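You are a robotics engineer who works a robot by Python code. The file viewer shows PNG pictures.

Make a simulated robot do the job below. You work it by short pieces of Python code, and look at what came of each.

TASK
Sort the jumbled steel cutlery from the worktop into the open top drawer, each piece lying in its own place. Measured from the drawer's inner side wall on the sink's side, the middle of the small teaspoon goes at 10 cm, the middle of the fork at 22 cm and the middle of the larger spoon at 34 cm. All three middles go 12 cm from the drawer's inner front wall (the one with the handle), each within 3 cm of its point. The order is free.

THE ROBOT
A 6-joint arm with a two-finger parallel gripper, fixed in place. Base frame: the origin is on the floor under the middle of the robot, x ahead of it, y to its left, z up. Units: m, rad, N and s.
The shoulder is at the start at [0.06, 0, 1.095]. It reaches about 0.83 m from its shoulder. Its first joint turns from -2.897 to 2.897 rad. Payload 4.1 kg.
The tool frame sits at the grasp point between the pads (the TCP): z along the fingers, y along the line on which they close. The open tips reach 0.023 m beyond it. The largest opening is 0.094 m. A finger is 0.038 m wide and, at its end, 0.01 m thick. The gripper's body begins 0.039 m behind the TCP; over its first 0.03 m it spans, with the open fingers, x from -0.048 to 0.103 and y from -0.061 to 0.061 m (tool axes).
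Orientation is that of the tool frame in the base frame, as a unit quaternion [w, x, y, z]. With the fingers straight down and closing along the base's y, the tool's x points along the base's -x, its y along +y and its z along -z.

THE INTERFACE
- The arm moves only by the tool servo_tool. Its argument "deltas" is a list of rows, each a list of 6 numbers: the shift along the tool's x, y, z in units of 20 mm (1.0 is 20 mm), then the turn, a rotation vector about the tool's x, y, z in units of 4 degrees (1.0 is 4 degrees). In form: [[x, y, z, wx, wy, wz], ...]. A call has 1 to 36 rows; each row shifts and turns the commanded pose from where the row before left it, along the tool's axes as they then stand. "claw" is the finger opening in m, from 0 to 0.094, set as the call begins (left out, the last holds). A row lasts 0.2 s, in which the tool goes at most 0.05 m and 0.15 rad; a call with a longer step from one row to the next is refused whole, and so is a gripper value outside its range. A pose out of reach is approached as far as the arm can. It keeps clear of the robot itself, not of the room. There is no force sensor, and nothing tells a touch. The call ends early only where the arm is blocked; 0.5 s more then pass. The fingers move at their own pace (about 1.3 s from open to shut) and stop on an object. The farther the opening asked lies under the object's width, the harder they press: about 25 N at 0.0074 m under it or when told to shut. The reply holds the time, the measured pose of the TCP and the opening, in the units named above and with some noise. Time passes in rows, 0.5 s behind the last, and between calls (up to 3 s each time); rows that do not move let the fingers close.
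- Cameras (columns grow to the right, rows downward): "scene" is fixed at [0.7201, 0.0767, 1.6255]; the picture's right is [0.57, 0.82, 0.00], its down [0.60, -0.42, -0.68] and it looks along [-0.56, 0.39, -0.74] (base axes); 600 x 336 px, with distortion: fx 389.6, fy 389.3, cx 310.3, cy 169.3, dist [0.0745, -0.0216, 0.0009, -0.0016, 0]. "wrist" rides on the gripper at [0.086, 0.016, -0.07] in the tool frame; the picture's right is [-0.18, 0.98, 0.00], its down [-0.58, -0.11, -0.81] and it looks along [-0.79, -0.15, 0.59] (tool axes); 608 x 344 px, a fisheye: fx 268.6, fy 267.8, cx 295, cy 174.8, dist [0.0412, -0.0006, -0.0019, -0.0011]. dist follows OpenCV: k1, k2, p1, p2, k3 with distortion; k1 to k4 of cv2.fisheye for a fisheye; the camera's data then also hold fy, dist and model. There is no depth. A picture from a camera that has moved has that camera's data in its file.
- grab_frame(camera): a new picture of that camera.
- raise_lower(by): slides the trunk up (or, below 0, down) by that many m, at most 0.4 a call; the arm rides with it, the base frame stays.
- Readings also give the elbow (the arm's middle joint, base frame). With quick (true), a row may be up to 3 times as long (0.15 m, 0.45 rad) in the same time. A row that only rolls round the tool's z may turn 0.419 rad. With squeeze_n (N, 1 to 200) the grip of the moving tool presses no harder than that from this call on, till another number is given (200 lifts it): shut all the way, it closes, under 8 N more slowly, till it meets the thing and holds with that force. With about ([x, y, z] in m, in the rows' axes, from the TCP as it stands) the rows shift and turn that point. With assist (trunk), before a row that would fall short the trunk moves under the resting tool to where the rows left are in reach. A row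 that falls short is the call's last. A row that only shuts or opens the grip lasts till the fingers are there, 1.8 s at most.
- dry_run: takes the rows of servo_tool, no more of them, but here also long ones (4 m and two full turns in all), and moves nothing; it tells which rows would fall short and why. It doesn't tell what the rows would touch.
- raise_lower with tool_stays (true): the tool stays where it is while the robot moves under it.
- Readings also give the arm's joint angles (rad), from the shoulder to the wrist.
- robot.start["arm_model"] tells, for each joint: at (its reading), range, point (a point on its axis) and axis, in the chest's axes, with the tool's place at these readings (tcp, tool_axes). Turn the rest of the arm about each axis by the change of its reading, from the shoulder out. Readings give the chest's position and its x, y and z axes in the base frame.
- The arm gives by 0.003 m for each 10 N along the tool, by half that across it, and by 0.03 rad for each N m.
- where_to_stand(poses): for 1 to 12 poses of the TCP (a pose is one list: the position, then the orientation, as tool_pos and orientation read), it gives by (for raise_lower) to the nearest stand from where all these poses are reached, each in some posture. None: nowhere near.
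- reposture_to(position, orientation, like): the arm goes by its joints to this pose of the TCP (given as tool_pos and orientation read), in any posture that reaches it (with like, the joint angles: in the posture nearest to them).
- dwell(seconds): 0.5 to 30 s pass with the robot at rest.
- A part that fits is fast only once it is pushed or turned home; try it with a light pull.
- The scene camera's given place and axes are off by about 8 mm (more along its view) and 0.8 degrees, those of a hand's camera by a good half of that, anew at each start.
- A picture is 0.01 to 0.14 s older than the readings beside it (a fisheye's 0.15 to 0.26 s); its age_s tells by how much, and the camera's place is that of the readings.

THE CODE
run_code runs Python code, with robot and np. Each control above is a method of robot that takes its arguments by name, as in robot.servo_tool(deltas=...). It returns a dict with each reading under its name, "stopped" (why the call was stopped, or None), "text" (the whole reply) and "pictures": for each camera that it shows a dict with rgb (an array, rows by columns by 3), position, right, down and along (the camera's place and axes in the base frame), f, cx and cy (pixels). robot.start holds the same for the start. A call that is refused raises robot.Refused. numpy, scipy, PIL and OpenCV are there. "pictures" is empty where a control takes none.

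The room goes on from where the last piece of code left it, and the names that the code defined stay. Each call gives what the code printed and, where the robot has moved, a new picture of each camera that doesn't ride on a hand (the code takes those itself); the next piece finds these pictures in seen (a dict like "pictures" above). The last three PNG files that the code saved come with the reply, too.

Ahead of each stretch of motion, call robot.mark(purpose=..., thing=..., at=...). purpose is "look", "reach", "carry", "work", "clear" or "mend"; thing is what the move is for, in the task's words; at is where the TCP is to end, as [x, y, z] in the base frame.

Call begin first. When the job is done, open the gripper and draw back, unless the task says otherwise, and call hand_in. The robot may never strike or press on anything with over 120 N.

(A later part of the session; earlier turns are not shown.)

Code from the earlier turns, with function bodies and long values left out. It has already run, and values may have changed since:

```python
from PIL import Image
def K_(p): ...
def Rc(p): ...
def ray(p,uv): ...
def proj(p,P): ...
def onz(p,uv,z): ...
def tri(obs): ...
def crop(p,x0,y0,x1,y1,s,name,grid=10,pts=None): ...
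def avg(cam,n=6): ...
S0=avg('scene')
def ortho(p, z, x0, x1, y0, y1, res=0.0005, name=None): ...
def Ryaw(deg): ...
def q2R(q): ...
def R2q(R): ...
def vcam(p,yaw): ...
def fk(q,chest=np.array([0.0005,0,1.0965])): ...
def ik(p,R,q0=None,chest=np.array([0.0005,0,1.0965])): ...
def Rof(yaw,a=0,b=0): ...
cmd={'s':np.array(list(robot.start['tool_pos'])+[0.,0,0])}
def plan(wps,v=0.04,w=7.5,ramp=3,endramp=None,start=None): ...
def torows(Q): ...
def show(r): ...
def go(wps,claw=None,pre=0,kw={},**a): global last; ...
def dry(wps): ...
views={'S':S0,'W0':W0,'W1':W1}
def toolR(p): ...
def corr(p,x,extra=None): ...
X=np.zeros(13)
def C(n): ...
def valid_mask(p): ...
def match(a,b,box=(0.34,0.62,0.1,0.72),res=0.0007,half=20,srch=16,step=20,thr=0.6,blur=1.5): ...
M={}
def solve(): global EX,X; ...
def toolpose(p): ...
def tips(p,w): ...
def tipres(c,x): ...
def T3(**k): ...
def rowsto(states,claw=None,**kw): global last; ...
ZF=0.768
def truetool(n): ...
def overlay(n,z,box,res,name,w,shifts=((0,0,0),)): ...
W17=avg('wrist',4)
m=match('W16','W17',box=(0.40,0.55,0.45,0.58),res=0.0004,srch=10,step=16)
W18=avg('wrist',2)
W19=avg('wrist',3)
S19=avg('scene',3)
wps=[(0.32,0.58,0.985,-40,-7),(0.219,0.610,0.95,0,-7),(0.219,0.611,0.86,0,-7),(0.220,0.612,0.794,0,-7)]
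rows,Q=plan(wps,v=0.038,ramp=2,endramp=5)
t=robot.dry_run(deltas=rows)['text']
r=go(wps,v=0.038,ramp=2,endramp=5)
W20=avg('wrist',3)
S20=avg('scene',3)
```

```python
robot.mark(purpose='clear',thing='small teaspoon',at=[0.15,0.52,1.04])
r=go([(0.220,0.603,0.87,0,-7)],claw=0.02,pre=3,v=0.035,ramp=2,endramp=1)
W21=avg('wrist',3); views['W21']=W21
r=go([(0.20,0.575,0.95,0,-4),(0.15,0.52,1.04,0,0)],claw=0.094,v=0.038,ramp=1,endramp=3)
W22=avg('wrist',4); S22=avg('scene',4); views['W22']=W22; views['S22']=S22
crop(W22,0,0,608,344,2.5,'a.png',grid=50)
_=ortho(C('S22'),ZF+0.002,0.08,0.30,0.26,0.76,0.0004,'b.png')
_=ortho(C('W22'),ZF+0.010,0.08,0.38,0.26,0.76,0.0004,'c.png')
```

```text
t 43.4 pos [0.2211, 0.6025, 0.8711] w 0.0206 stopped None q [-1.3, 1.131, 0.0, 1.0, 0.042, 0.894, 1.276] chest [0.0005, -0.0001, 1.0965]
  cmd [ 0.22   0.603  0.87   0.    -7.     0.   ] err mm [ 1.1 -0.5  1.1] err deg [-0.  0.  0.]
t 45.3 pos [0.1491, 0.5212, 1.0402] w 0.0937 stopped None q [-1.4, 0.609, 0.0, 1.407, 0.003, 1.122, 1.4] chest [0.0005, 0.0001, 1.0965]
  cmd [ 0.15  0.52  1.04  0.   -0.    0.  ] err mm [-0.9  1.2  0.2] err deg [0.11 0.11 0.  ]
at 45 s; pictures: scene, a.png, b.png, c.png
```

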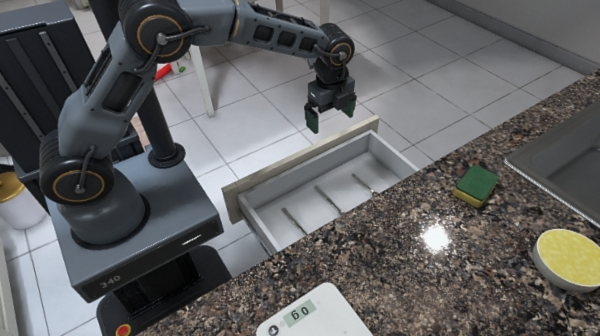

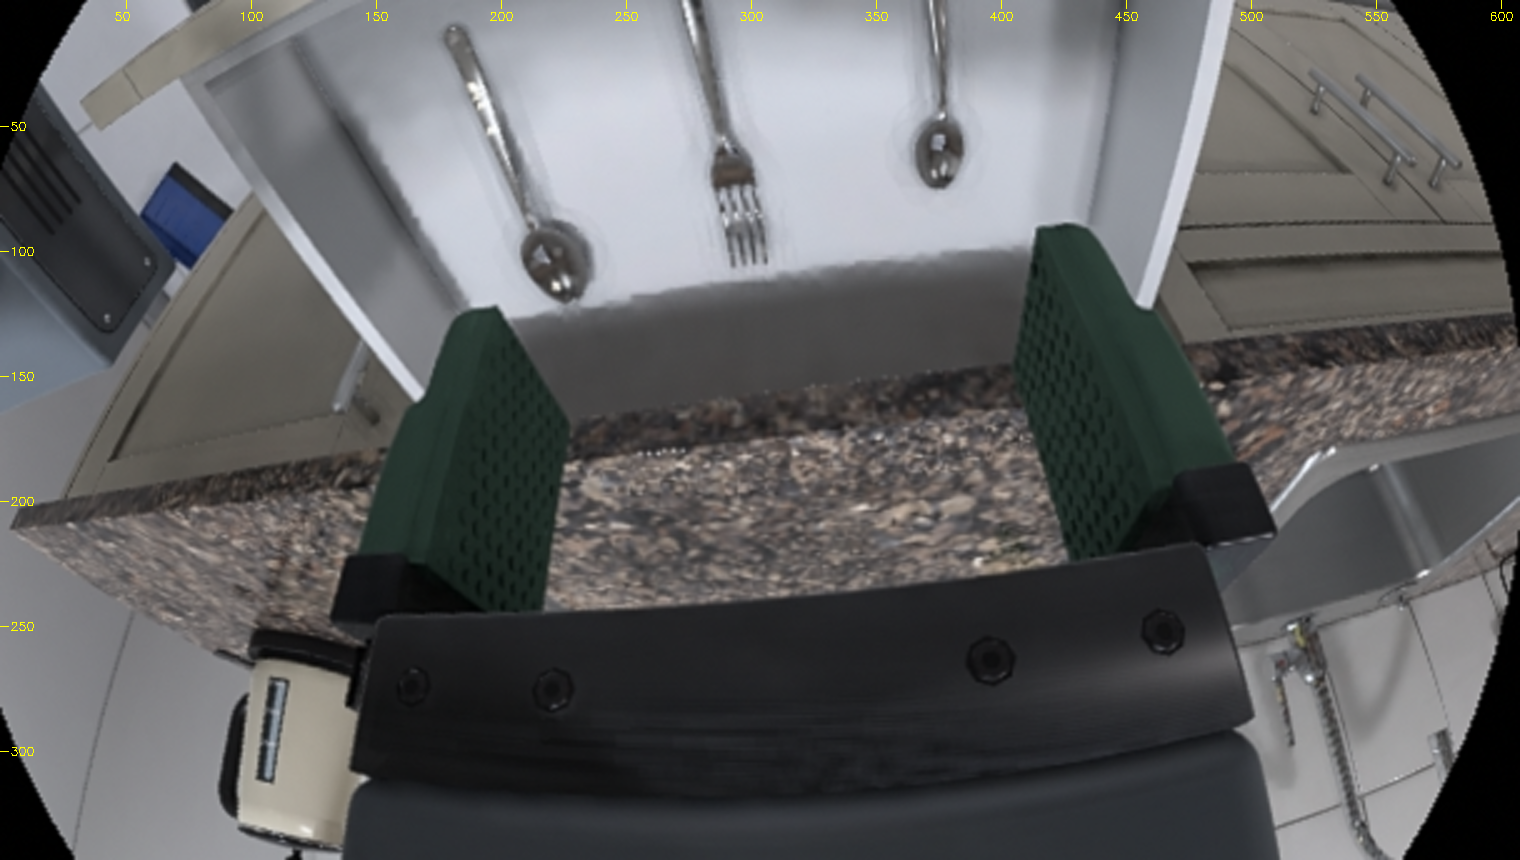

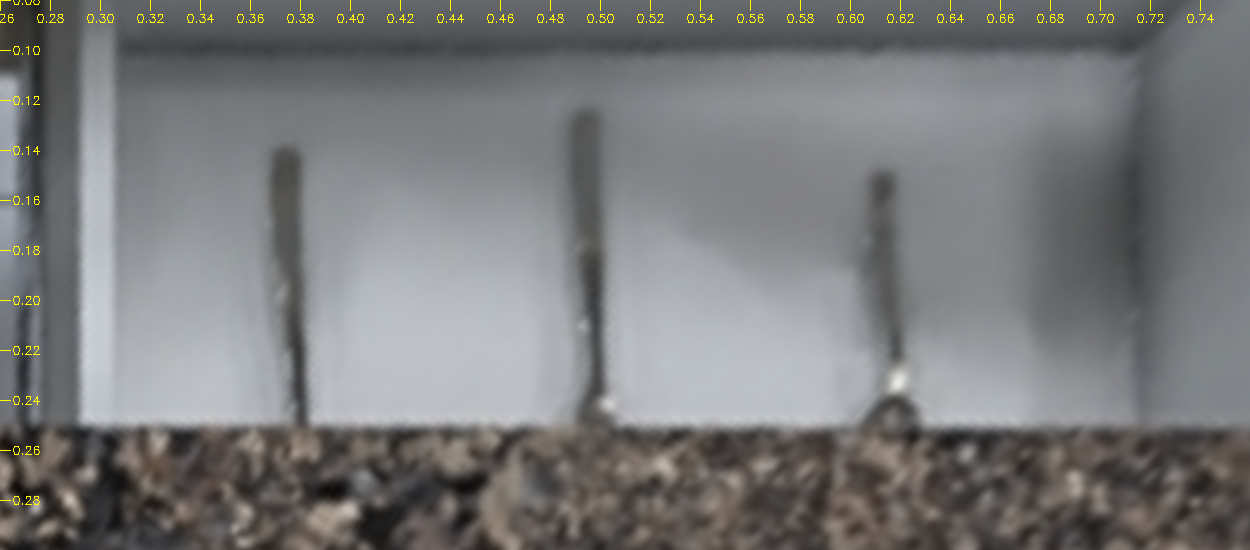

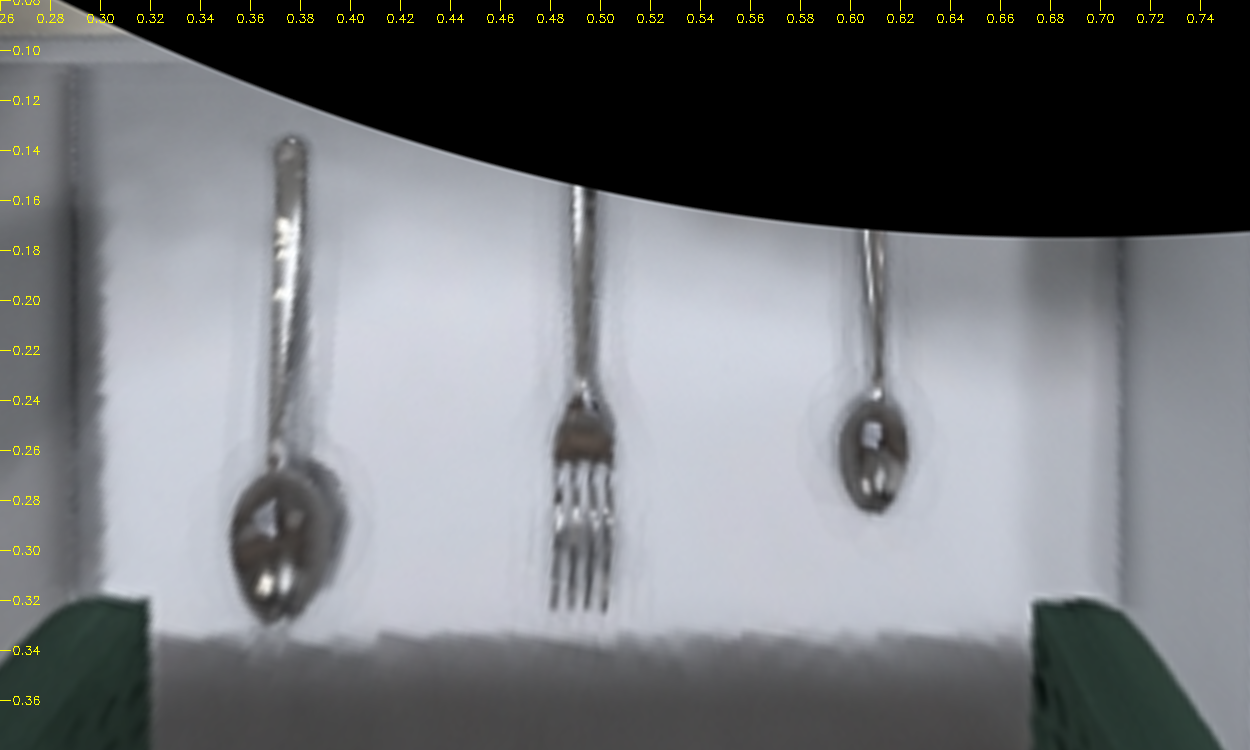

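```python
wallx,wally=0.0995,0.715
ends={'teaspoon':(0.148,0.613),'fork':(0.123,0.494),'large spoon':(0.138,0.3745)}
tipsuv={'teaspoon':((375.5,75),0.011),'fork':((299.5,106),0.021),'large spoon':((227,120.5),0.0126)}
for k in ends:
    t=onz(C('W22'),[tipsuv[k][0]],ZF+tipsuv[k][1])[0][:2]; m=(t+np.array(ends[k]))/2
    print(k,'length %.3f'%np.linalg.norm(t-ends[k]),'from side %.1f cm, from front %.1f cm'%((wally-m[1])*100,(m[0]-wallx)*100))
d=np.abs(S22['rgb'].astype(int)-S0['rgb']).max(2).clip(0,85).astype(np.uint8)*3
Image.fromarray(d).resize((1500,840)).save('a.png')
_=ortho(C('W21'),ZF+0.010,0.08,0.38,0.26,0.76,0.0004,'b.png')
```

```text
teaspoon length 0.136 from side 10.4 cm, from front 11.7 cm
fork length 0.193 from side 22.2 cm, from front 12.0 cm
large spoon length 0.189 from side 34.3 cm, from front 13.3 cm
at 45 s; pictures: a.png, b.png
```

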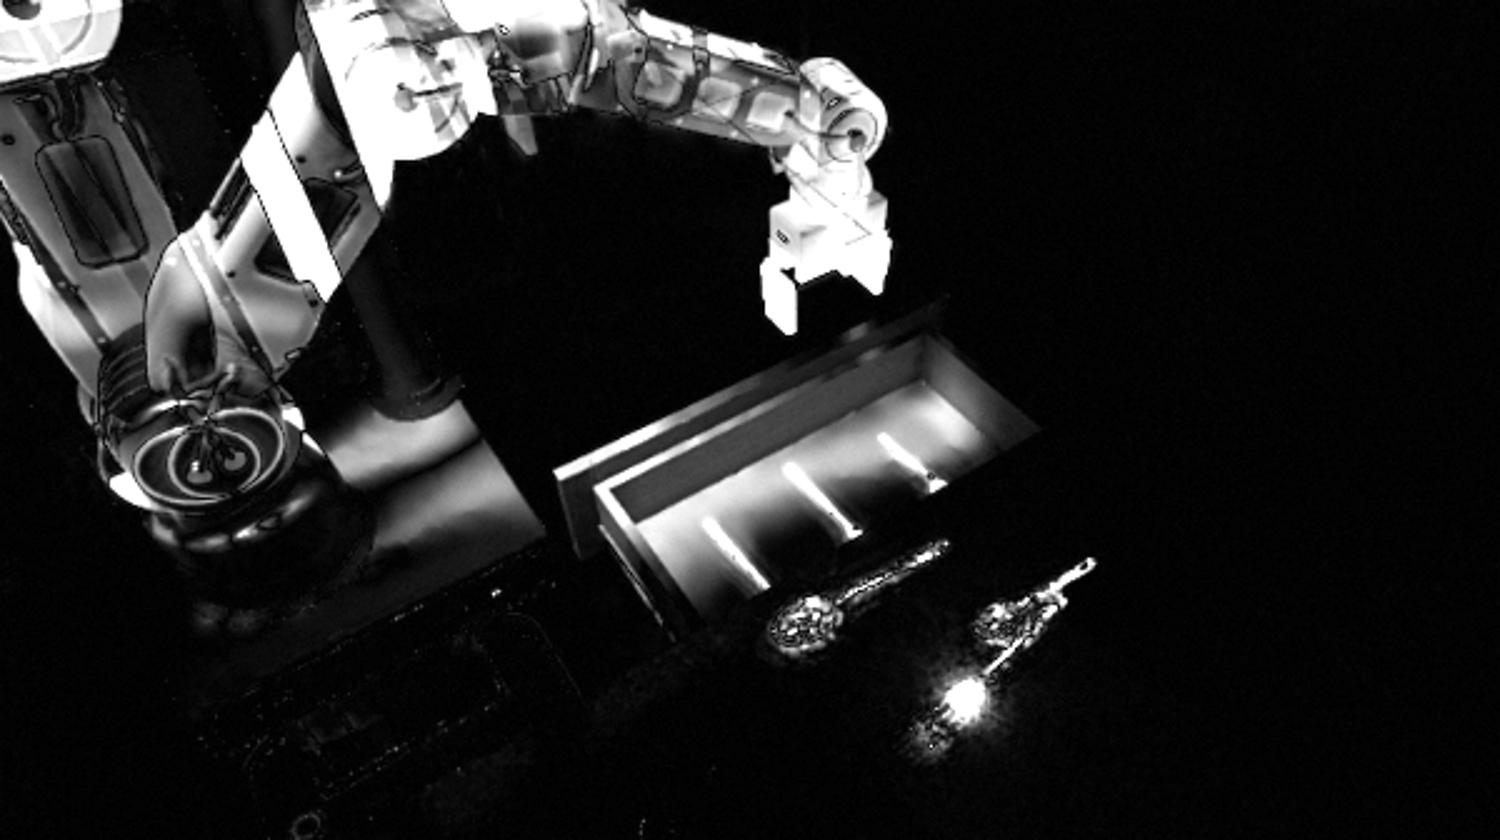

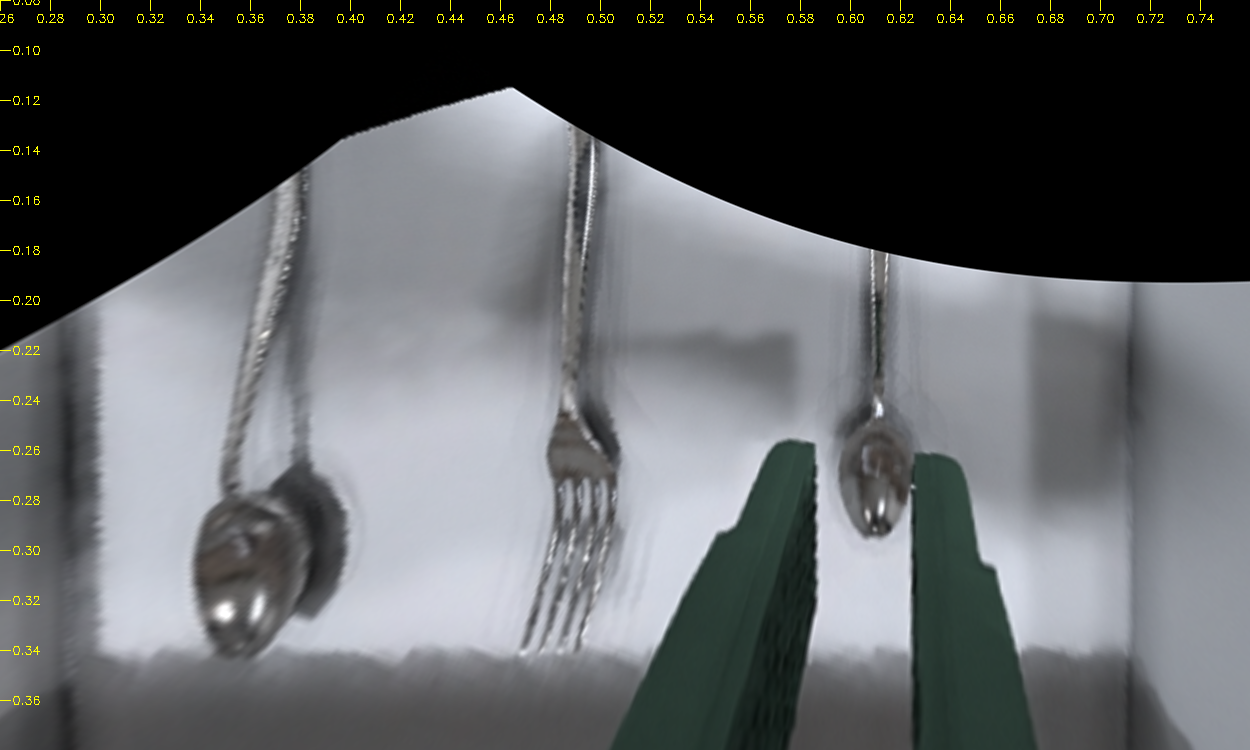

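Request:
hand_in()

```text
Handed in.
```

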